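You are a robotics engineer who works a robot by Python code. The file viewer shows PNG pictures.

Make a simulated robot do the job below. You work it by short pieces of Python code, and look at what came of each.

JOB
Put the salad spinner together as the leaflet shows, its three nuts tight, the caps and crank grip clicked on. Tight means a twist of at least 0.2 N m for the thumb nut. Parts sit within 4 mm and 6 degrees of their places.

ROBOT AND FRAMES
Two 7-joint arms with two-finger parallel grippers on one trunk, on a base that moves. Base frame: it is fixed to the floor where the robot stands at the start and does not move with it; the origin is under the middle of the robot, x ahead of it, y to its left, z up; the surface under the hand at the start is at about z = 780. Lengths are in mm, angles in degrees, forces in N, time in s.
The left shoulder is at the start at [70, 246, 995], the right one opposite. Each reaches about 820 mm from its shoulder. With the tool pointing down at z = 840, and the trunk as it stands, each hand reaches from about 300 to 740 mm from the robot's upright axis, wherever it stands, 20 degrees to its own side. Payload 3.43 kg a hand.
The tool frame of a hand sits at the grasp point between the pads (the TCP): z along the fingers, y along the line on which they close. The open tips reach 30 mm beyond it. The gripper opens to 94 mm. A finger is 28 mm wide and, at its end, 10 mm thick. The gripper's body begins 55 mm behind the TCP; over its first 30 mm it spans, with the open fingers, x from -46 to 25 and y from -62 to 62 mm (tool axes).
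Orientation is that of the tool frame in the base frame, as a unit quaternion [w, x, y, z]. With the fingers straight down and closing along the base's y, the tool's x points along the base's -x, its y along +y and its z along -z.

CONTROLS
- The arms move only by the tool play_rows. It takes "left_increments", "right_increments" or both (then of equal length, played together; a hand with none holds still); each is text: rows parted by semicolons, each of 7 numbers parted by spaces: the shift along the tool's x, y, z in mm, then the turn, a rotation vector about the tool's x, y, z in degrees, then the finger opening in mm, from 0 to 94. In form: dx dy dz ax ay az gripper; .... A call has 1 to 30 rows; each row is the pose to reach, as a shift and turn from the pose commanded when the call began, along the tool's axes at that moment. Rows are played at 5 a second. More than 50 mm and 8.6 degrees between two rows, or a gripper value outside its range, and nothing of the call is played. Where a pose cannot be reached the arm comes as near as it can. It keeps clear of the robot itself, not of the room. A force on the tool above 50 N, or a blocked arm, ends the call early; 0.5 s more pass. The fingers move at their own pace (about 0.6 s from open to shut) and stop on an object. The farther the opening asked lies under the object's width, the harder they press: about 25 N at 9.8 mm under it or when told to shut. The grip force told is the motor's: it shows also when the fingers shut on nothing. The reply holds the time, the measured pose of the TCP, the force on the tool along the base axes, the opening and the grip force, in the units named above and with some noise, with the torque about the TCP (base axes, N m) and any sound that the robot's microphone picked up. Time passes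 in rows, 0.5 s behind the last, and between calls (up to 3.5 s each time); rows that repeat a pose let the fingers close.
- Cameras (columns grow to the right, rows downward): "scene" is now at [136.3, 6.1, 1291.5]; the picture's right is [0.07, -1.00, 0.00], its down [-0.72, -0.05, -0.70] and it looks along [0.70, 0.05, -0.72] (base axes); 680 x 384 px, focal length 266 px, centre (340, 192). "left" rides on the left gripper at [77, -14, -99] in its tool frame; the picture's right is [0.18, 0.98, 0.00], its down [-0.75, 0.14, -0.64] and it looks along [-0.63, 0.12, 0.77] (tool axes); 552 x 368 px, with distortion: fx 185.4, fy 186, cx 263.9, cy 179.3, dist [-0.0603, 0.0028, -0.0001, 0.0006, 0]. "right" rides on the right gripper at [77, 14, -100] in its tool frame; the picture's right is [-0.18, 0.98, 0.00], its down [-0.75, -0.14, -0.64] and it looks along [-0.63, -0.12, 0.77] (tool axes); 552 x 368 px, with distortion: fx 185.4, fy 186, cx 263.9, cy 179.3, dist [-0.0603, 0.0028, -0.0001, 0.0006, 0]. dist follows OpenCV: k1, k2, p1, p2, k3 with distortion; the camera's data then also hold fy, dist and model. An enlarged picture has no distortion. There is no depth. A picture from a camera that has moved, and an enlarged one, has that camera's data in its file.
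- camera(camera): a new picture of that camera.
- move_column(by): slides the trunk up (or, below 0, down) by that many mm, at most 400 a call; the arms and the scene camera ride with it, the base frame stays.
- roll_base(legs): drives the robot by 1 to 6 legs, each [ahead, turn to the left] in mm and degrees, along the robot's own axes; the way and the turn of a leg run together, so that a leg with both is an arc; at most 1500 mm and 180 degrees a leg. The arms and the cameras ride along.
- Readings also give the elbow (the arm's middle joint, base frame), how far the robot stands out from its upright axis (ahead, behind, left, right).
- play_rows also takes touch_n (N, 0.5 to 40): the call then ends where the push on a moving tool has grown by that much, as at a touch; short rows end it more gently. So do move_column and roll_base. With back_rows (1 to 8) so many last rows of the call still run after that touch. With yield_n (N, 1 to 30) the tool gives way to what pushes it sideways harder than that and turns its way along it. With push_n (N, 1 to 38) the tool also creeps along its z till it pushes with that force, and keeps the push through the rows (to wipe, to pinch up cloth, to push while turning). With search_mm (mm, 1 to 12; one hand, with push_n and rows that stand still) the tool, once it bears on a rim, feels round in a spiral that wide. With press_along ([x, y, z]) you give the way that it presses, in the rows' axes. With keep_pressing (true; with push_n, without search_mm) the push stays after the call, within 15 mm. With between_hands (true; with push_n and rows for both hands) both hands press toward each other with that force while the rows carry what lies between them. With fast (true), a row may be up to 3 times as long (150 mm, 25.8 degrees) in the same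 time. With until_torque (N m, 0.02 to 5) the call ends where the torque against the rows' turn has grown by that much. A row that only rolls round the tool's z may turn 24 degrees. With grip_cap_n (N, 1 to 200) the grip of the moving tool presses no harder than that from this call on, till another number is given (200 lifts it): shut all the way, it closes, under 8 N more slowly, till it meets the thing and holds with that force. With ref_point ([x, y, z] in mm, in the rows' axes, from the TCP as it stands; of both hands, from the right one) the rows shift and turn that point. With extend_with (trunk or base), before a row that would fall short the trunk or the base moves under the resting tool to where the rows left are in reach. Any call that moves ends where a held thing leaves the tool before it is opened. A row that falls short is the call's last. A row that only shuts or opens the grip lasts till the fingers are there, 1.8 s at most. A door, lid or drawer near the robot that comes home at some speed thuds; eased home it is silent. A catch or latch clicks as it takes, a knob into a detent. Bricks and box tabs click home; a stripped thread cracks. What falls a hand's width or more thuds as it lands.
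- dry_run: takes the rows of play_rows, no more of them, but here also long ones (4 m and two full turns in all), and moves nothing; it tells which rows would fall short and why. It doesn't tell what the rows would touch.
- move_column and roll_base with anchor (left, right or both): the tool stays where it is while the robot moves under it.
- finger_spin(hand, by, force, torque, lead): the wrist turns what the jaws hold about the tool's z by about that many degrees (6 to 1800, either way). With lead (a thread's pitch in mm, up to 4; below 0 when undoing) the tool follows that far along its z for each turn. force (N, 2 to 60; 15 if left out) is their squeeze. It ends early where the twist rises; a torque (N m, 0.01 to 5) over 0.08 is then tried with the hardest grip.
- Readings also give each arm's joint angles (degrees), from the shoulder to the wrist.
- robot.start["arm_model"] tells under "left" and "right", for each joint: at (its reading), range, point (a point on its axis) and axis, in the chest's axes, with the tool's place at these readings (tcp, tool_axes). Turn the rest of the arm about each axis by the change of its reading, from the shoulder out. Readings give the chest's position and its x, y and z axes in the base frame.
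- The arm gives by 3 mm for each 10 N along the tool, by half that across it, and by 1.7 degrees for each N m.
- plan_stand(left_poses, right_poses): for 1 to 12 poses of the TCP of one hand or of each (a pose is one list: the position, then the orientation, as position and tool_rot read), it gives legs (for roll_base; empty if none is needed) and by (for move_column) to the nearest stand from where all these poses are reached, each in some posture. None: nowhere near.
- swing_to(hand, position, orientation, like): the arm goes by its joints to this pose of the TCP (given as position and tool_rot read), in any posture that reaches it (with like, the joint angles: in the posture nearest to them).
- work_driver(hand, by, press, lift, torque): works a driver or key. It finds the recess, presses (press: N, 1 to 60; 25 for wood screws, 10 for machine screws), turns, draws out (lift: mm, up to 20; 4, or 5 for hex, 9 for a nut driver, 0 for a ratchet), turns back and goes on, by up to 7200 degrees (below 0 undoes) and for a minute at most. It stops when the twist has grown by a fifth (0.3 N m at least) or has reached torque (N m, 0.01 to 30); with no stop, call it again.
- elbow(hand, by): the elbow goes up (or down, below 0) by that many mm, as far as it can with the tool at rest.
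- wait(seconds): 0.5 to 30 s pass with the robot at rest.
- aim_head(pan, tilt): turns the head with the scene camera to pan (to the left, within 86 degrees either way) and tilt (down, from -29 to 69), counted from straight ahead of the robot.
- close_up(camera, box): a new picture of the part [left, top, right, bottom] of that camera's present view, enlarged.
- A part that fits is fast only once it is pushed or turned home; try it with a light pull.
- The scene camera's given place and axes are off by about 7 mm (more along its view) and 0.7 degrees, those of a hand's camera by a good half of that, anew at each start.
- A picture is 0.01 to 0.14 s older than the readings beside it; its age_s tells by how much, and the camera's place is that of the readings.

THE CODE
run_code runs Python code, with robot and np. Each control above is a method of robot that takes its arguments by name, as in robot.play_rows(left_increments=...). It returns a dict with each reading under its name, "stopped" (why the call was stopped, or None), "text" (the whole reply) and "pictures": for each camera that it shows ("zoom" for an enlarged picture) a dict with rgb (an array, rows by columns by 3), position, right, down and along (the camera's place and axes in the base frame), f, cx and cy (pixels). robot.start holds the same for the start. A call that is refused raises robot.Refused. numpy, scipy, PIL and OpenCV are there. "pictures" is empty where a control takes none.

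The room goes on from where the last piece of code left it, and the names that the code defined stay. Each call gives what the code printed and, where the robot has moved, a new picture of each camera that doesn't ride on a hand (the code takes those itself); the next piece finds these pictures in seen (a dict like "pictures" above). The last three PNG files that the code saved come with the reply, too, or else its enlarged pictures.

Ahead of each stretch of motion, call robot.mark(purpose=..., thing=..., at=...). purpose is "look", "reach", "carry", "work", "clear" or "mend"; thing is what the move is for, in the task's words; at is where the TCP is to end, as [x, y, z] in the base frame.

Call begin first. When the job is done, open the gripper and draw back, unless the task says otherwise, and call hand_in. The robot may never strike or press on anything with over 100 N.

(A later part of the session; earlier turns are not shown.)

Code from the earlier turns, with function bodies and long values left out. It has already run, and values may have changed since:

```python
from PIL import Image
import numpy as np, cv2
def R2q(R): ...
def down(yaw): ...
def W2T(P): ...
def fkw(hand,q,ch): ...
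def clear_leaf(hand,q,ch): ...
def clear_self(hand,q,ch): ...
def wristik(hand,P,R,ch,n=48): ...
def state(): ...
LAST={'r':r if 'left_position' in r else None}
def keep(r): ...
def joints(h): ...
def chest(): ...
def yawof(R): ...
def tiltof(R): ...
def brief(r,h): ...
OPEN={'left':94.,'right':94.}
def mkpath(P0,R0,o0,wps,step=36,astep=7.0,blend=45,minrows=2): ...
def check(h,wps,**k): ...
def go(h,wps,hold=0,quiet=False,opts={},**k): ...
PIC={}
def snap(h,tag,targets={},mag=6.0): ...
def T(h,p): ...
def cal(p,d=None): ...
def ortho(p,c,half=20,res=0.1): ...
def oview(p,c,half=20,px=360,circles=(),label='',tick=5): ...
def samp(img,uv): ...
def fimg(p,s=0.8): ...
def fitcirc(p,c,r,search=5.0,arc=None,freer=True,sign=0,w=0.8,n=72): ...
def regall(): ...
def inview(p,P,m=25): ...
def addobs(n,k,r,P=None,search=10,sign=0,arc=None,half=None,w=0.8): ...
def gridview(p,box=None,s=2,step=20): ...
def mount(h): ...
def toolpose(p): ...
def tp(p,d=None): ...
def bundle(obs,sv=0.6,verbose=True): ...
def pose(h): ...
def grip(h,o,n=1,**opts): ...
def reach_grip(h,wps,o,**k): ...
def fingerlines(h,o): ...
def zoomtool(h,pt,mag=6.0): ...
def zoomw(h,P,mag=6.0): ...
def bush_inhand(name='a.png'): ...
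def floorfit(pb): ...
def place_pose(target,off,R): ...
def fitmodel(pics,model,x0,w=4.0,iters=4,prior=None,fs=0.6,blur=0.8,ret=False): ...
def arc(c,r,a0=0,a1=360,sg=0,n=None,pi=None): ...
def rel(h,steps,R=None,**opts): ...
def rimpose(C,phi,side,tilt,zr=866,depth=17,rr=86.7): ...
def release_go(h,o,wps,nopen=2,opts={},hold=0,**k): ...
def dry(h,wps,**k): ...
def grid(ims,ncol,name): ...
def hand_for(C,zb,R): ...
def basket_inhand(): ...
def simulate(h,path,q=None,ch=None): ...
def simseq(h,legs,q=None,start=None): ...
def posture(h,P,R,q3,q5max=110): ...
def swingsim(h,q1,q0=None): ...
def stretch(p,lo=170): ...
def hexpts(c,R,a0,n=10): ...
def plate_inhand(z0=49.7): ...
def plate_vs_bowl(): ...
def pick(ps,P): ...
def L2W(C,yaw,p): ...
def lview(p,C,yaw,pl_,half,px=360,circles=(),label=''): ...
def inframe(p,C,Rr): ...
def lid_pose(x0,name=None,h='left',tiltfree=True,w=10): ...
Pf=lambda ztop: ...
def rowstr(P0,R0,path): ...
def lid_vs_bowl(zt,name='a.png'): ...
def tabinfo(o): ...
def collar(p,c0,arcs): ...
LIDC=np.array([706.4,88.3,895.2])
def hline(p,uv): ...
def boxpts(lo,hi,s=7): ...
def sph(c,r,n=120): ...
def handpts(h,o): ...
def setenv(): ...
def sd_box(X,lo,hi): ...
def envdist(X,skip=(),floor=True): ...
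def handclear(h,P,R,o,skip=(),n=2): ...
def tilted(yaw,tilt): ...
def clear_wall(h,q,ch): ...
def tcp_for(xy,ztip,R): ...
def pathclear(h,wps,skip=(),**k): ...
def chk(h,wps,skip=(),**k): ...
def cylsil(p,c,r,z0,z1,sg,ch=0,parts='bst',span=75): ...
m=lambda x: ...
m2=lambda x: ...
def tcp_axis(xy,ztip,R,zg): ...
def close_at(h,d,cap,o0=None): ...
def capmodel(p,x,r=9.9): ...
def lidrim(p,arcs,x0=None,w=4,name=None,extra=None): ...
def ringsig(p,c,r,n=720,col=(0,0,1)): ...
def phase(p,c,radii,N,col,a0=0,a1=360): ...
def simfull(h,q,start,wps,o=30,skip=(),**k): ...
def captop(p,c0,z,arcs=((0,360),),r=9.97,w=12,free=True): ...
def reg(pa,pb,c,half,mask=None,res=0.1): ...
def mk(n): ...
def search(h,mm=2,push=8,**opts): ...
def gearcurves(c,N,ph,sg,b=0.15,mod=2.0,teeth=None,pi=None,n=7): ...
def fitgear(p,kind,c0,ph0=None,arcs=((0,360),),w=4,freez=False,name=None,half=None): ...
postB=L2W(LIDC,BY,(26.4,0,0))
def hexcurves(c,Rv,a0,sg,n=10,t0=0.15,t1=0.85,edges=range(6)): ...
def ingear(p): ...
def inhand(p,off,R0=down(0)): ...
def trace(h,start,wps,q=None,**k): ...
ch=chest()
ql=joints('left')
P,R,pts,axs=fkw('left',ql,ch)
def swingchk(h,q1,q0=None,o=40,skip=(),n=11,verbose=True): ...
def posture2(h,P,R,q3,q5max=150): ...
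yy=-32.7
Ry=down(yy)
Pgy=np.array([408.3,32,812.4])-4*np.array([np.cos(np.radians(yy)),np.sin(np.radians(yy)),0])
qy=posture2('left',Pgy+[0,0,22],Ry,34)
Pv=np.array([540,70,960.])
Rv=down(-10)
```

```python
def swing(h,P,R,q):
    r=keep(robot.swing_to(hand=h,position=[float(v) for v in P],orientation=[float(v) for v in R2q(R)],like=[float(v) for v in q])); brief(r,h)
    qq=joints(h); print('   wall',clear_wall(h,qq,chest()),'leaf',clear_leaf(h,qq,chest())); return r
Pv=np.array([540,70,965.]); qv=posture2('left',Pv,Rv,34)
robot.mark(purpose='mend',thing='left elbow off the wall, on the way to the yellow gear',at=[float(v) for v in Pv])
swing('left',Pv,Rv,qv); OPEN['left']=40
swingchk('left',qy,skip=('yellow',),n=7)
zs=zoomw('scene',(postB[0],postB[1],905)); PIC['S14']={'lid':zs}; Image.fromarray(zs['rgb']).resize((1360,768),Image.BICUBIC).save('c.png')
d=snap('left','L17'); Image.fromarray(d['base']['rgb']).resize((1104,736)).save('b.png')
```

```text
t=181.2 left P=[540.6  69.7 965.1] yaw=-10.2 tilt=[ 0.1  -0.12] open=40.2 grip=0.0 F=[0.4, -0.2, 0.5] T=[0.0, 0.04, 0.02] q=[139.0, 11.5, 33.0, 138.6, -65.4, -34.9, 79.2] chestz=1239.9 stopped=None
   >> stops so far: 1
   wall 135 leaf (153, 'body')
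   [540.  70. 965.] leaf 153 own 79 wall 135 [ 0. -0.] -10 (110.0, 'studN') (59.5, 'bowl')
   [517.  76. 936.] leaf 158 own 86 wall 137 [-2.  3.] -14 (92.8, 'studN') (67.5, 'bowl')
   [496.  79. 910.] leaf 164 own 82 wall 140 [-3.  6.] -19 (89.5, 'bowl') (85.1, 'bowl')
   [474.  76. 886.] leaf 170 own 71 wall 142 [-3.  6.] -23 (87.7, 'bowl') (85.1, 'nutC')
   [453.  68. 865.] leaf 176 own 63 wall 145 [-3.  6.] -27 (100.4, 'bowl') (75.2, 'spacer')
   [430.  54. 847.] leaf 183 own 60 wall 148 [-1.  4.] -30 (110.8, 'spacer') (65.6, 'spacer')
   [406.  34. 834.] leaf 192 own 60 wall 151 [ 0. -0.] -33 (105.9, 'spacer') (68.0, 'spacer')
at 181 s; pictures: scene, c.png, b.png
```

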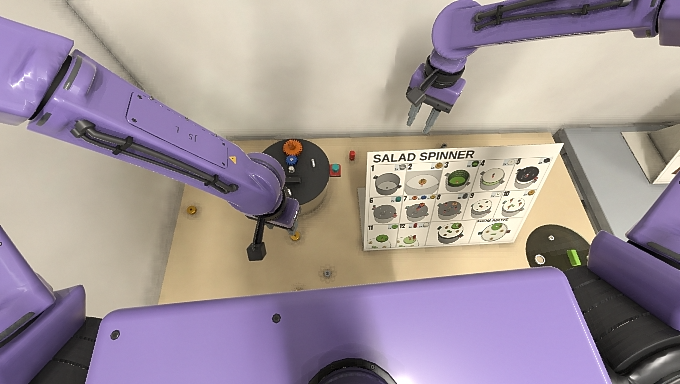

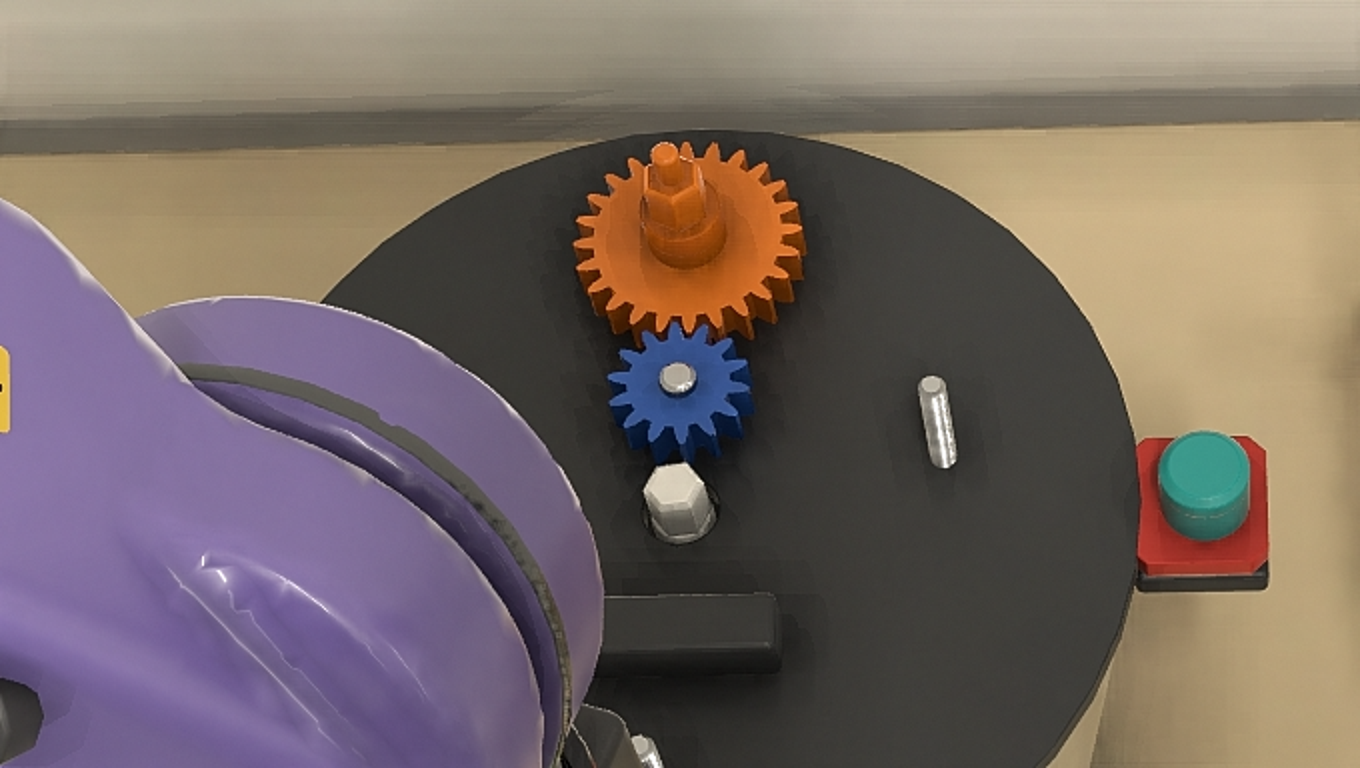

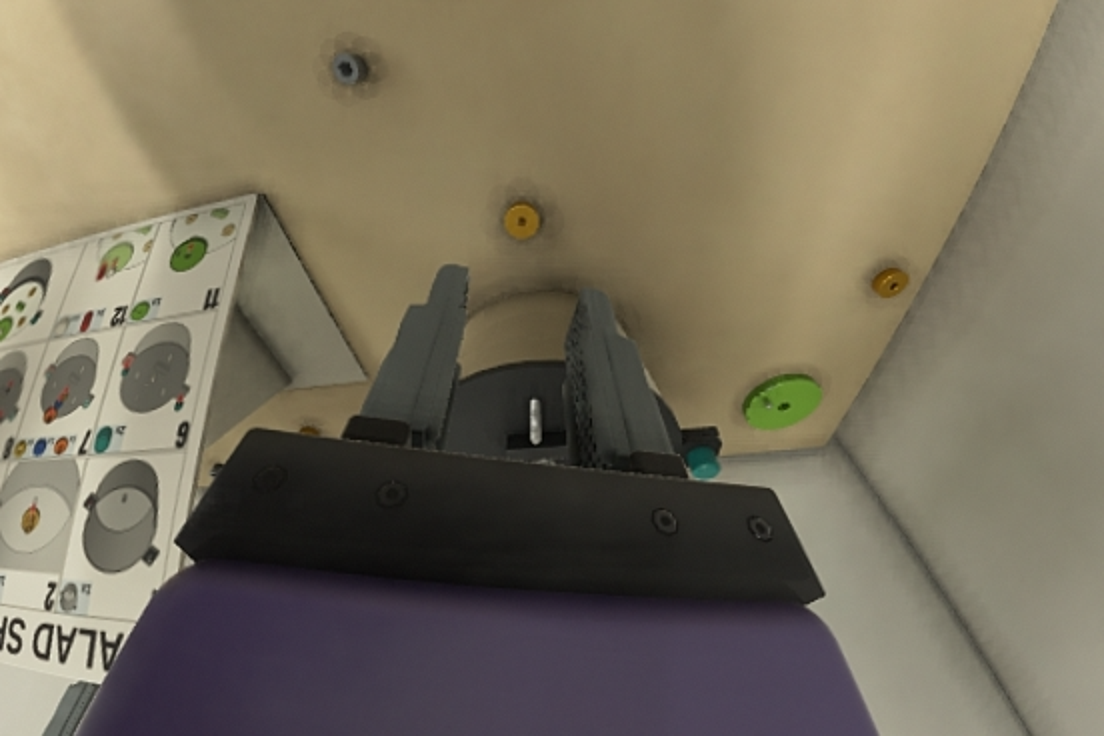

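```python
d['spacer']=zoomw('left',(467,-34,790)); d['nutC']=zoomw('left',(558.6,68.2,790))
robot.mark(purpose='reach',thing='yellow gear',at=[float(v) for v in Pgy])
swing('left',Pgy+[0,0,22],Ry,qy)
d=snap('left','L18'); zy=zoomw('left',(408.3,32,790),4.5); d['yellow']=zy; d['spacer']=zoomw('left',(467,-34,790))
xy_=fitgear(cal(zy),'yellow',(408.3,32,790),freez=True,name='a.png')
Image.fromarray(d['base']['rgb']).resize((1104,736)).save('b.png')
Pl,Rl=pose('left'); print(Pl,yawof(Rl),tiltof(Rl))
```

```text
t=183.0 left P=[405.3  33.9 833.4] yaw=-32.9 tilt=[0. 0.] open=40.2 grip=0.1 F=[0.2, 0.9, -0.2] T=[0.0, 0.03, 0.03] q=[95.0, 6.7, 34.0, 139.6, -118.4, -62.5, 118.5] chestz=1239.9 stopped=None
   >> stops so far: 1
   wall 155 leaf (193, 'body')
  fit [406.91  30.67  12.11   0.33 789.3 ] sd [0.78 0.37 0.1  0.06 1.43] rms px 0.29 ok 155/168
[404.24  33.31 833.64] -32.79368989852249 [ 0.1  -0.01]
at 183 s; pictures: scene, a.png, b.png
```

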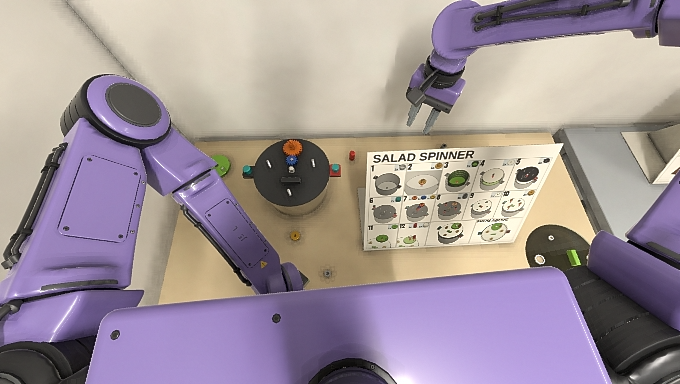

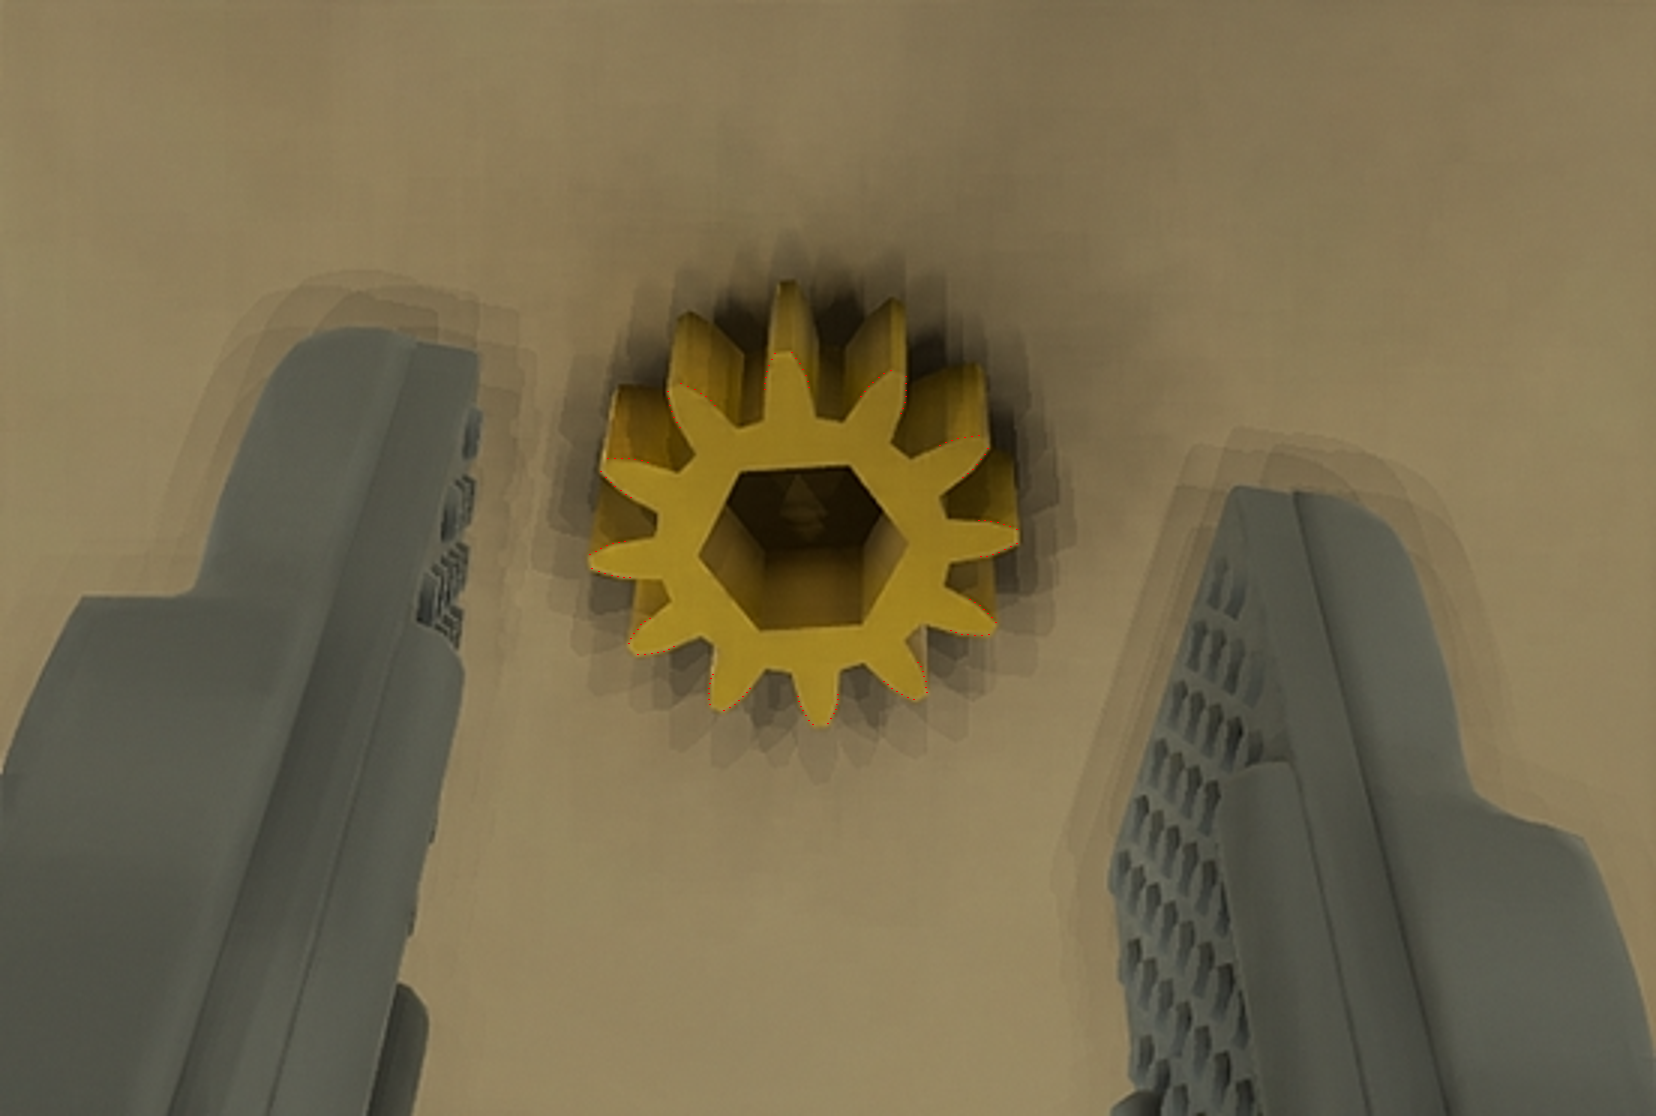

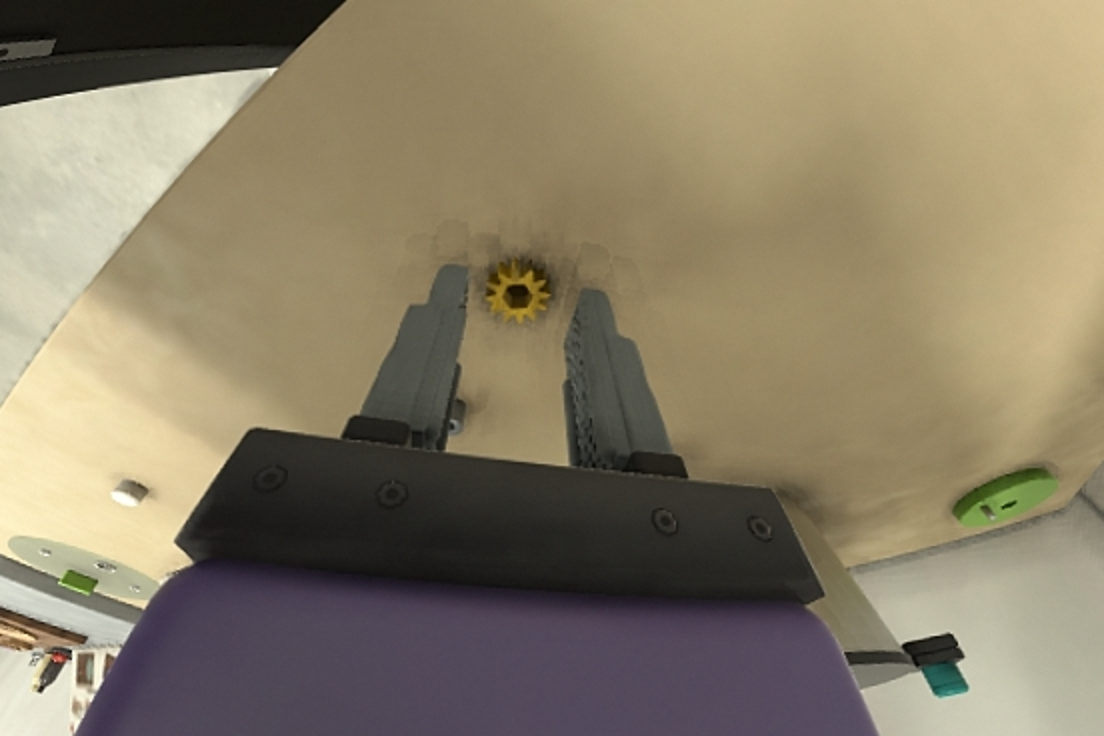

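```python
d['white']=zoomw('left',(460,-335,790)); d['cover']=zoomw('left',(565,-660,785),4)
xhh=fitmodel(cal(zy),lambda x:hexcurves((x[0],x[1],xy_[4]),x[2],x[3],1),[xy_[0],xy_[1],7.1,12.1],w=8,iters=5)
yy=xy_[2]-45; Ry=down(yy); Pgy=np.array([xy_[0]+0.2,xy_[1]-0.1,789.7+22.6])-4*np.array([np.cos(np.radians(yy)),np.sin(np.radians(yy)),0])
wps=[(Pgy+[0,0,8],Ry,38),(Pgy,Ry,38)]
if chk('left',wps,skip=('yellow',),step=10):
    go('left',wps,hold=1,step=10)
    zy=zoomw('left',(407,30.7,790),4.5)
    xy2=fitgear(cal(zy),'yellow',(xy_[0],xy_[1],790),ph0=12.1,freez=True,name='a.png')
    Pl,Rl=pose('left'); print(Pl,yawof(Rl),tiltof(Rl), Rl.T@(np.array([xy2[0],xy2[1],xy2[4]-10])-Pl))
```

```text
fit [406.95  30.66   6.75  12.  ] sd [0.04 0.04 0.03 1.11] rms px 0.09 ok 60/60
(4, {'leaf': (184, 'body'), 'own': 62, 'wall': 155, 'err': 0.0, 'q': array([  91.,    6.,   32.,  136., -121.,  -62.,  118.])}, 'every row is in reach') ('body', (86.0, 'spacer', 3), 'fingers', (68.3, 'spacer', 0))
t=184.6 left P=[405.9  34.7 812.4] yaw=-32.8 tilt=[0. 0.] open=38.8 grip=0.1 F=[-0.3, -0.5, -0.5] T=[-0.03, -0.02, 0.01] q=[91.2, 6.0, 32.2, 135.9, -121.2, -61.9, 118.6] chestz=1239.9 stopped=None
   >> left joints allow a turn about the tool's z of: [100.0, -80.0]
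   >> stops so far: 1
   leaflet clearance (184, 'body')
  fit [406.53  31.    11.95   0.33 791.16] sd [0.72 0.34 0.09 0.05 1.1 ] rms px 0.28 ok 155/168
[403.74  33.68 813.56] -32.87375856616192 [ 0.01 -0.09] [-3.76 -0.7  32.4 ]
at 185 s; pictures: scene, a.png
```

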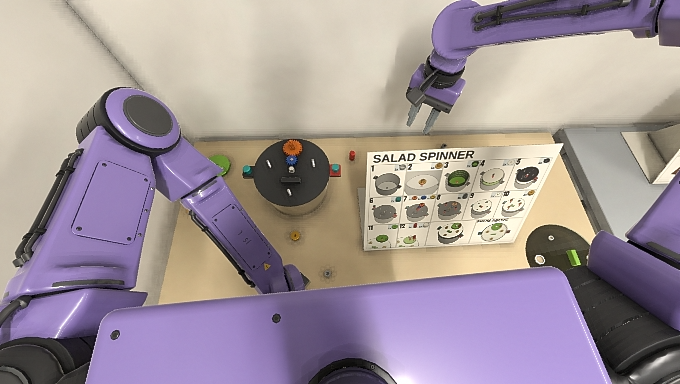

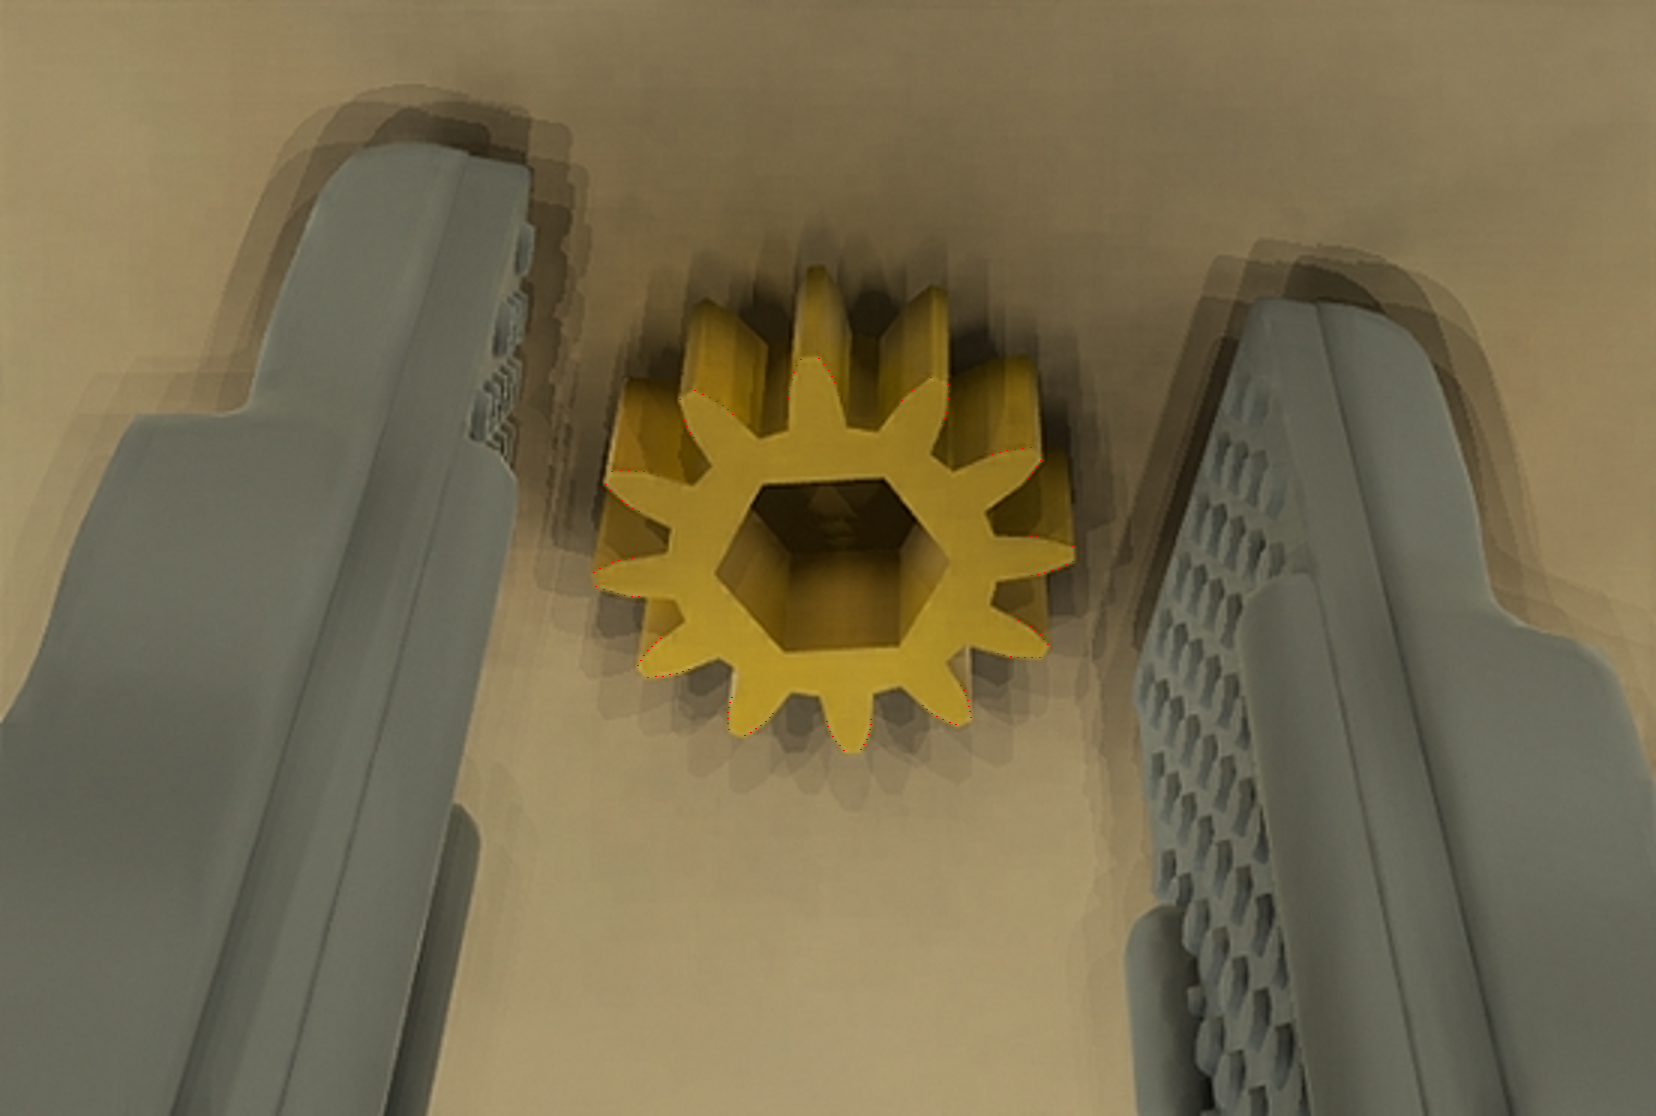

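```python
close_at('left',Rl@np.array([0,-0.45,0]),10)
zb=zoomtool('left',(-3.8,0,22.4),5)
ye_t=np.array([-3.76,-0.25,32.4])
xi=fitgear(inhand(zb,ye_t),'yellow',(0,0,10),ph0=15,freez=False,name='b.png')
Pl,Rl=pose('left')
Rpy=down(0.2); Ppy=place_pose((LIDC[0],LIDC[1],907+36),ye_t,Rpy)
q0=simulate('left',mkpath(Pl,Rl,0,[(Pl+[0,0,20],None,None)]))['q']
for Pv,q3 in (((560,80,975),30),((590,85,985),28),((620,88,990),26)):
    Pv=np.array(Pv,float); qv=posture2('left',Pv,down(-8),q3); print(qv.round()); swingchk('left',qv,q0,o=27,skip=('yellow',),n=9)
    simfull('left',qv,(Pv,down(-8)),[(Ppy+[-20,0,8],Rpy,None),(Ppy,Rpy,None)],o=27)
```

```text
t=186.1 left P=[405.3  32.4 812.6] yaw=-32.8 tilt=[0. 0.] open=26.2 grip=8.2 F=[-0.1, -0.6, 0.1] T=[0.03, 0.02, -0.01] q=[91.1, 5.9, 32.3, 135.8, -121.1, -62.0, 118.7] chestz=1239.9 stopped=None
   >> left_mean force: [-0.17, 0.03, 0.16]
   >> right_mean force: [-0.11, 0.39, -0.52]
   >> left joints allow a turn about the tool's z of: [100.0, -80.0]
   >> stops so far: 1
  fit [-0.02  0.05 14.87  0.32 10.  ] sd [0.03 0.02 0.1  0.02 0.  ] rms px 0.34 ok 124/168
[143.  10.  30. 136. -54. -33.  68.]
   [409.  32. 832.] leaf 188 own 62 wall 154 [ 1. -0.] -33 (104.1, 'spacer') (63.2, 'spacer')
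   [428.  52. 841.] leaf 182 own 64 wall 152 [-1.  4.] -31 (106.0, 'spacer') (66.1, 'spacer')
   [447.  68. 854.] leaf 177 own 68 wall 150 [-2.  7.] -29 (103.9, 'bowl') (77.3, 'spacer')
   [465.  80. 869.] leaf 173 own 75 wall 149 [-4.  8.] -26 (87.6, 'bowl') (81.5, 'nutC')
   [482.  87. 887.] leaf 169 own 84 wall 148 [-5.  9.] -22 (79.0, 'bowl') (84.0, 'nutC')
   [500.  90. 906.] leaf 165 own 95 wall 146 [-5.  8.] -19 (81.1, 'bowl') (82.9, 'bowl')
   [519.  90. 927.] leaf 160 own 96 wall 146 [-4.  6.] -15 (82.6, 'studN') (68.2, 'bowl')
   [539.  86. 950.] leaf 155 own 93 wall 145 [-3.  3.] -12 (93.3, 'studN') (54.4, 'bowl')
   [560.  80. 975.] leaf 150 own 93 wall 144 [0. 0.] -8 (113.8, 'studN') (56.1, 'bowl')
6 {'leaf': (113, 'body'), 'own': 106, 'wall': 129, 'err': 0.0, 'q': array([128.,  11.,  33., 105., -38., -50.,  59.])} body (99.1, 'orPin', 975) fingers (24.5, 'studN', 979)
[144.   7.  28. 130. -41. -33.  54.]
   [409.  32. 832.] leaf 188 own 62 wall 154 [ 1. -0.] -33 (104.1, 'spacer') (63.2, 'spacer')
   [431.  56. 840.] leaf 181 own 67 wall 153 [-1.  5.] -32 (103.4, 'spacer') (68.7, 'spacer')
   [452.  75. 852.] leaf 175 own 75 wall 153 [-3.  9.] -29 (97.5, 'bowl') (81.3, 'nutC')
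   [472.  89. 868.] leaf 171 own 86 wall 153 [-5. 11.] -26 (78.0, 'bowl') (78.8, 'nutC')
   [492.  97. 886.] leaf 166 own 99 wall 153 [-6. 11.] -23 (68.0, 'bowl') (78.5, 'nutC')
   [514.  99. 907.] leaf 160 own 111 wall 154 [-7. 10.] -19 (69.8, 'studN') (70.9, 'bowl')
   [537.  98. 930.] leaf 154 own 108 wall 154 [-6.  7.] -15 (71.9, 'studN') (52.9, 'bowl')
   [563.  92. 955.] leaf 147 own 110 wall 155 [-4.  4.] -11 (90.1, 'studN') (40.3, 'bowl')
   [590.  85. 985.] leaf 140 own 117 wall 156 [0. 0.] -8 (115.3, 'studN') (42.7, 'studN')
5 {'leaf': (113, 'body'), 'own': 131, 'wall': 143, 'err': 0.0, 'q': array([131.,   7.,  29., 105., -31., -46.,  52.])} body (99.1, 'orPin', 975) fingers (28.4, 'studN', 984)
[144.   4.  26. 124. -30. -34.  43.]
   [409.  32. 832.] leaf 188 own 62 wall 154 [ 1. -0.] -33 (104.1, 'spacer') (63.2, 'spacer')
   [433.  60. 838.] leaf 179 own 71 wall 155 [-1.  6.] -32 (100.4, 'spacer') (71.2, 'spacer')
   [455.  81. 849.] leaf 173 own 83 wall 157 [-4. 11.] -30 (91.9, 'bowl') (79.1, 'nutC')
   [478.  96. 864.] leaf 168 own 97 wall 159 [-6. 13.] -27 (68.8, 'bowl') (76.1, 'nutC')
   [502. 105. 883.] leaf 161 own 114 wall 161 [-8. 13.] -23 (56.5, 'bowl') (72.0, 'nutC')
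   [527. 107. 904.] leaf 155 own 122 wall 164 [-8. 12.] -19 (56.6, 'studN') (59.5, 'bowl')
   [555. 103. 928.] leaf 147 own 124 wall 166 [-8.  8.] -15 (60.4, 'studN') (38.1, 'bowl')
   [586.  97. 957.] leaf 138 own 132 wall 169 [-5.  4.] -11 (84.5, 'studN') (30.4, 'bowl')
   [620.  88. 990.] leaf 129 own 145 wall 172 [0. 0.] -8 (119.0, 'studN') (34.7, 'studN')
4 {'leaf': (113, 'body'), 'own': 156, 'wall': 143, 'err': 0.0, 'q': array([133.,   2.,  26., 105., -23., -43.,  45.])} body (99.1, 'orPin', 975) fingers (31.1, 'studN', 986)
at 186 s; pictures: scene, b.png
```

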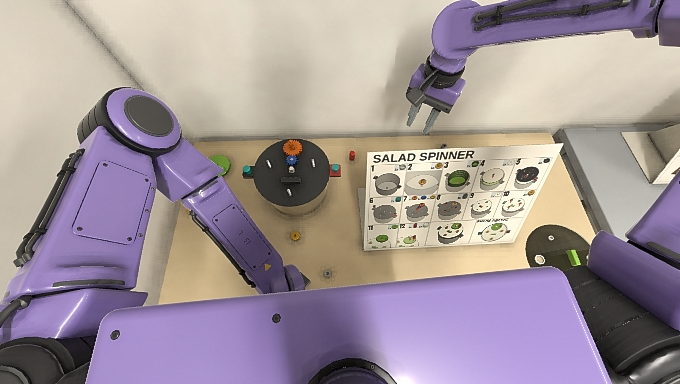

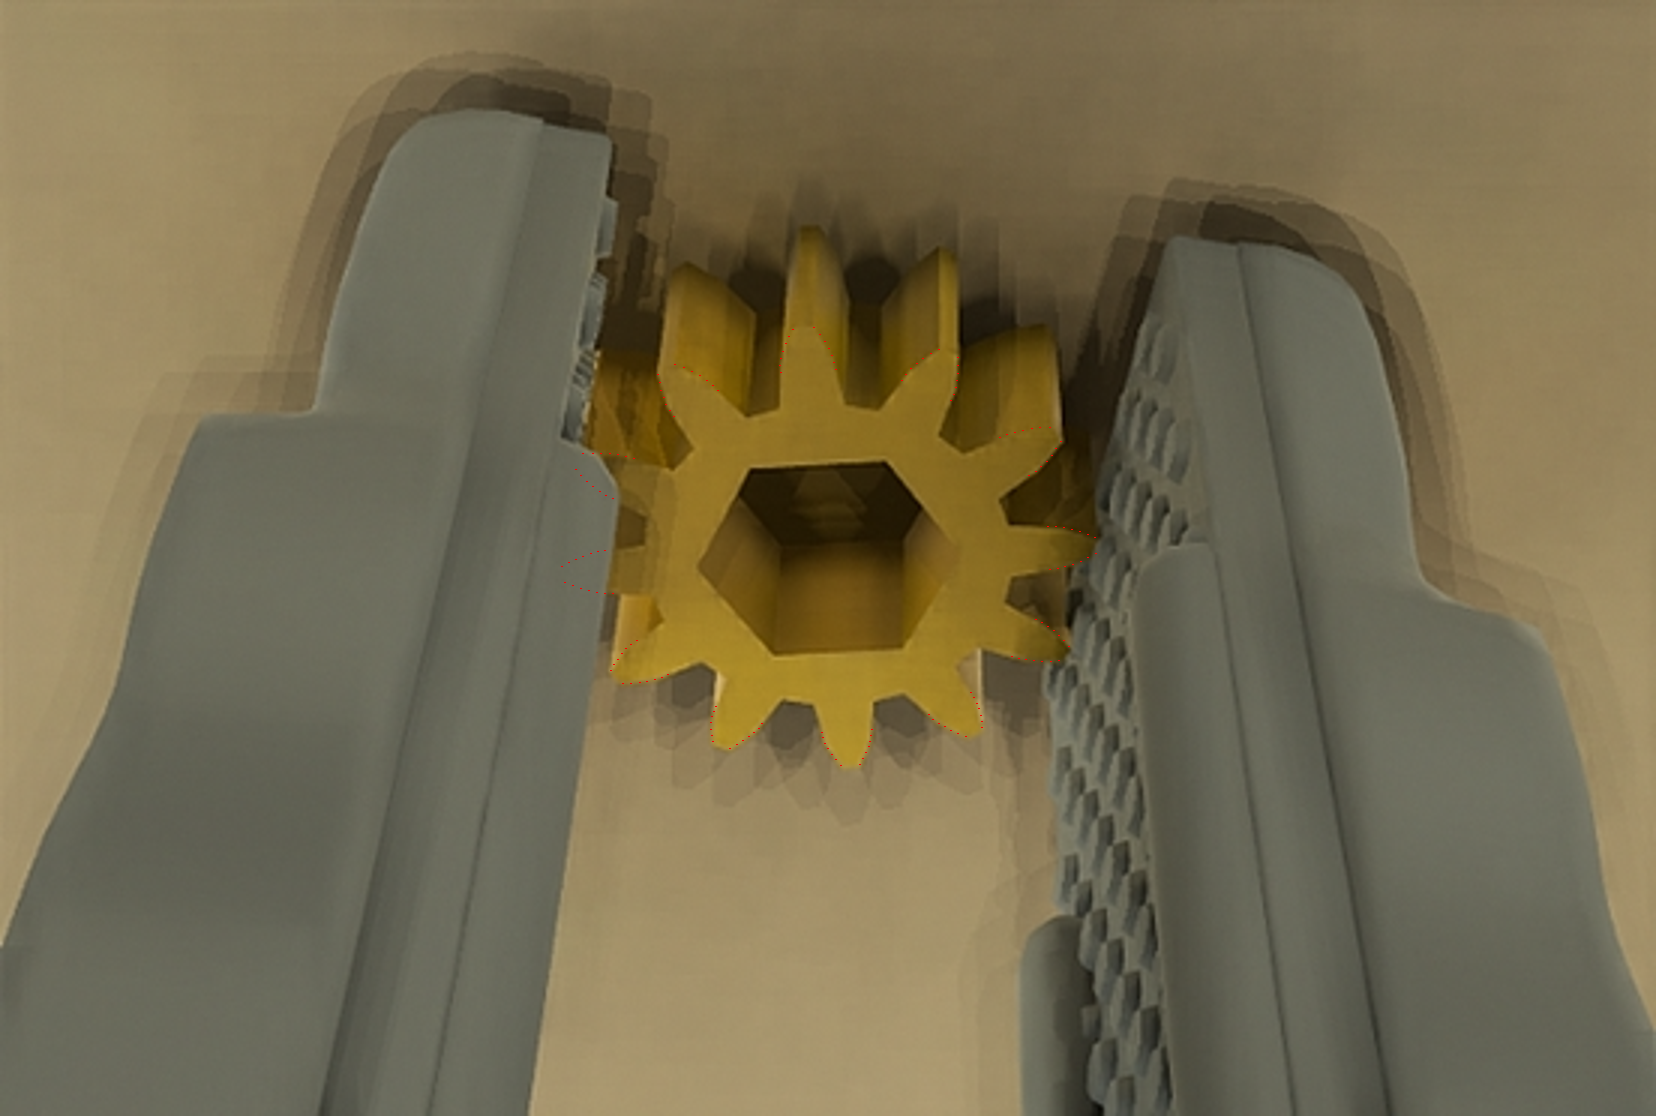

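```python
ye_t=np.array([-3.74,-0.2,32.4])
robot.mark(purpose='carry',thing='yellow gear',at=[float(v) for v in place_pose(LIDC,ye_t,Rpy)])
r=rel('left',[(0,0,6),(0,0,15),(0,0,20)])
Pv=np.array([620,88,990.]); qv=posture2('left',Pv,down(-8),26)
if r['stopped'] is None and r['left_opening']>20:
    r=swing('left',Pv,down(-8),qv)
    wps=[(Ppy+[-20,0,8],Rpy,None),(Ppy,Rpy,None)]
    if r['stopped'] is None and chk('left',wps,step=30):
        go('left',wps,hold=1,step=30)
        d=snap('left','L19'); b=cal(d['base'])
        x=lidrim(b,[(-150,-102,1),(-78,-45,1),(45,78,1),(105,150,1)],name='a.png')
        dz=x[2]-LIDC[2]
        z1=zoomw('left',(LIDC[0]+8,LIDC[1],912),4.5); d['hex']=z1
        xh1=fitmodel(cal(z1),lambda x:hexcurves((x[0],x[1],907+dz),x[2],x[3],-1,edges=(0,3,4,5)),[x[0]-0.5,x[1],6.7,45.],w=8,iters=5)
        xi=fitgear(inhand(z1,ye_t),'yellow',(0,0,10),ph0=15,freez=False)
        Pl,Rl=pose('left'); print('gear bottom',Pl+Rl@ye_t,yawof(Rl),tiltof(Rl))
        Image.fromarray(z1['rgb']).resize((1104,736),Image.BICUBIC).save('c.png')
```

```text
t=187.2 left P=[405.5  33.5 834.2] yaw=-32.8 tilt=[-0.03 -0.11] open=26.2 grip=9.0 F=[0.4, -1.1, -1.0] T=[-0.02, 0.0, 0.0] q=[94.8, 6.6, 34.0, 139.4, -118.3, -62.3, 118.5] chestz=1239.9 stopped=None
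   >> left joints allow a turn about the tool's z of: [100.0, -70.0]
   >> stops so far: 1
t=190.2 left P=[620.7  87.5 990.4] yaw=-8.0 tilt=[0.13 0.22] open=26.2 grip=8.8 F=[1.0, -0.2, 0.3] T=[0.03, 0.04, 0.0] q=[144.9, 2.5, 25.8, 124.6, -28.0, -33.2, 42.1] chestz=1239.9 stopped=None
   >> stops so far: 1
   wall 178 leaf (128, 'body')
(5, {'leaf': (113, 'body'), 'own': 152, 'wall': 143, 'err': 0.0, 'q': array([134.,   1.,  25., 105., -22., -42.,  44.])}, 'every row is in reach') ('body', (99.1, 'orPin', 4), 'fingers', (30.9, 'studN', 1))
t=191.5 left P=[701.3  88.1 974.8] yaw=0.3 tilt=[-0.34 -0.23] open=26.2 grip=8.6 F=[0.3, 0.4, 0.2] T=[-0.04, 0.04, 0.01] q=[134.0, 0.4, 24.9, 105.3, -20.4, -41.8, 43.4] chestz=1239.8 stopped=None
   >> left joints allow a turn about the tool's z of: [260.0, -90.0]
   >> stops so far: 1
   leaflet clearance (111, 'body')
  fit [706.65  88.19 893.53] sd [0.19 0.15 0.3 ] rms px 0.14 ok 77/78
  fit [706.23  88.4    6.63  44.91] sd [0.1  0.05 0.07 1.76] rms px 0.27 ok 36/40
  fit [-0.23  0.   14.86  0.35 10.  ] sd [0.04 0.03 0.13 0.03 0.  ] rms px 0.33 ok 83/168
gear bottom [704.97  88.23 942.42] 0.37921945478762575 [-0.38 -0.18]
at 192 s; pictures: scene, a.png, c.png
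```

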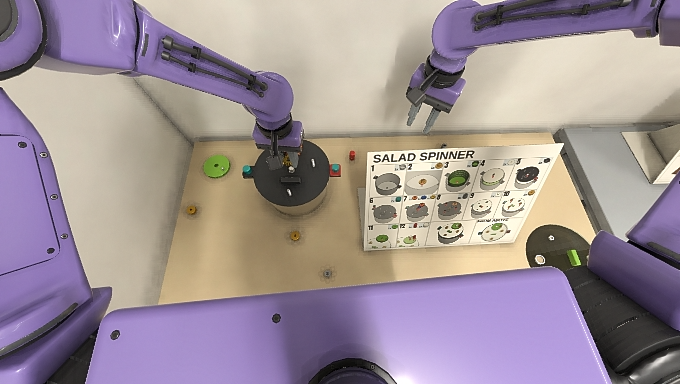

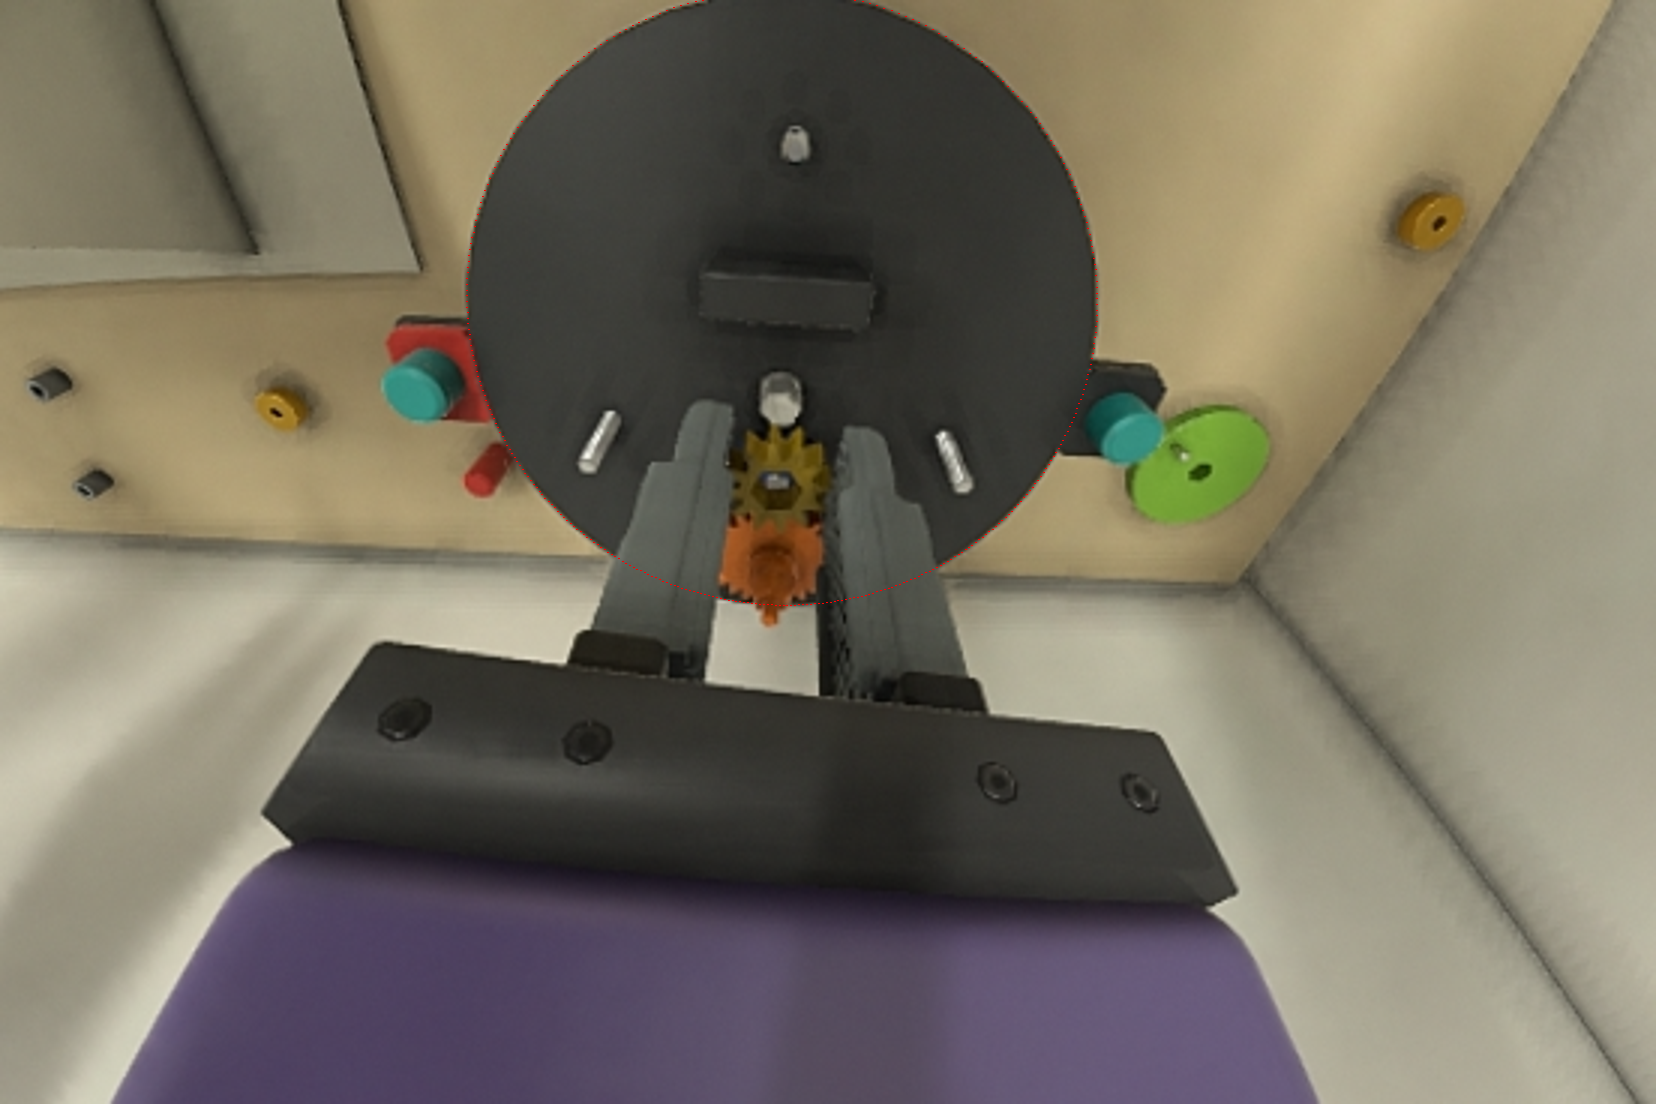

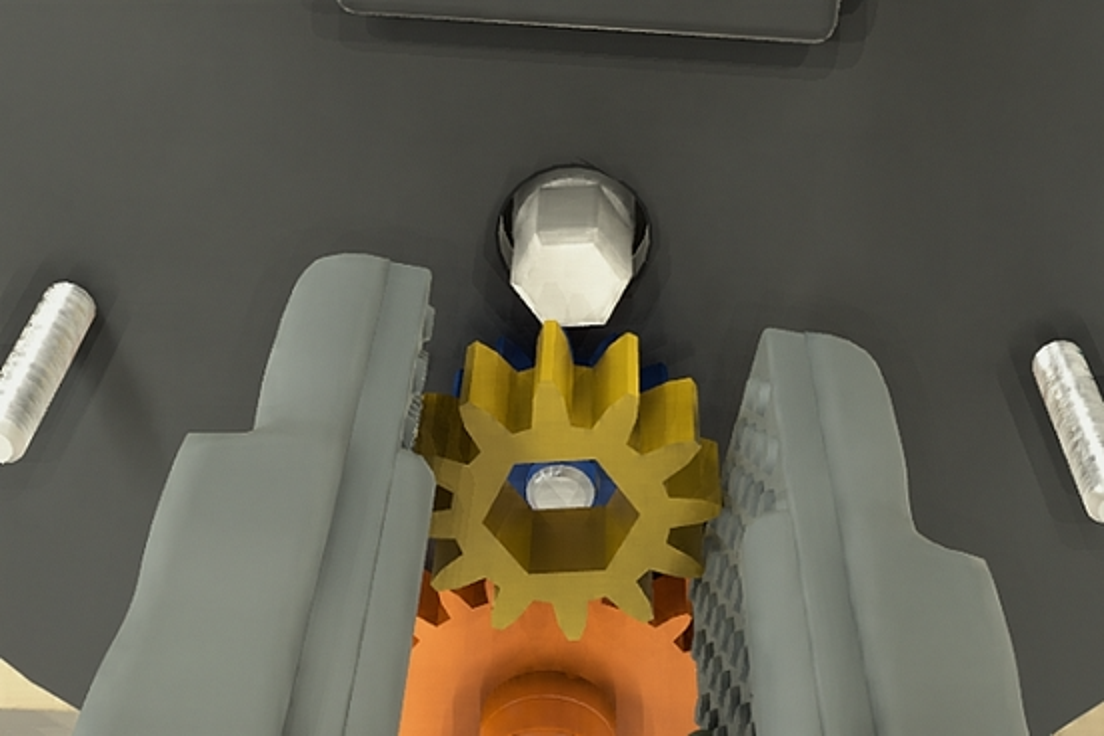

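```python
zb2=zoomtool('left',(-3.8,0,22.4),5)
for z_ in (zb,zb2):
    g=inhand(z_,ye_t); xi=fitgear(g,'yellow',(0,0,10),ph0=15,freez=False)
    fitmodel(g,lambda x:hexcurves((x[0],x[1],10),x[2],x[3],0,edges=(1,2,3)),[0,0,6.75,45],w=6,iters=4)
ye_t2=ye_t+np.array([-xi[0],xi[1],0]); print(ye_t2)
hexT=np.array([xh1[0]+0.2,xh1[1],907+dz]); dH=hexT[:2]-x[:2]; print(dH)
Pp=place_pose(hexT+[0,0,2.5],ye_t2,Rpy)
go('left',[(Pp,Rpy,None)],hold=1,step=16)
d=snap('left','L20'); b=cal(d['base'])
x2=lidrim(b,[(-150,-102,1),(-78,-45,1),(45,78,1),(105,150,1)])
z1=zoomw('left',(LIDC[0]+8,LIDC[1],912),4.5); d['hex']=z1
Pl,Rl=pose('left'); print('gear bottom',Pl+Rl@ye_t2,'hex',x2[:2]+dH,x2[2]+11.8,yawof(Rl),tiltof(Rl))
Image.fromarray(z1['rgb']).resize((1104,736),Image.BICUBIC).save('c.png')
```

```text
fit [-0.   -0.   14.87  0.32 10.  ] sd [0.03 0.02 0.1  0.02 0.  ] rms px 0.34 ok 124/168
  fit [ 0.03 -0.    6.76 45.  ] sd [0.14 0.07 0.12 1.42] rms px 0.11 ok 30/30
  fit [-0.18 -0.   14.85  0.34 10.  ] sd [0.04 0.03 0.12 0.02 0.  ] rms px 0.36 ok 83/168
  fit [-0.19 -0.01  6.74 44.6 ] sd [0.14 0.06 0.11 1.21] rms px 0.11 ok 30/30
[-3.56 -0.2  32.4 ]
[-0.22  0.22]
t=192.7 left P=[702.6  88.1 940.3] yaw=0.3 tilt=[0.11 0.  ] open=26.2 grip=8.3 F=[0.2, -0.2, 0.1] T=[-0.02, -0.01, 0.03] q=[129.3, -2.3, 22.9, 103.5, -22.6, -36.7, 42.8] chestz=1239.8 stopped=None
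   >> left joints allow a turn about the tool's z of: [250.0, -90.0]
   >> stops so far: 1
   leaflet clearance (112, 'body')
  fit [707.89  87.98 892.98] sd [0.16 0.12 0.22] rms px 0.16 ok 77/78
gear bottom [707.34  87.83 906.73] hex [707.67  88.2 ] 904.7834252247319 0.16699498435597415 [ 0.1  -0.05]
at 193 s; pictures: scene, c.png
```

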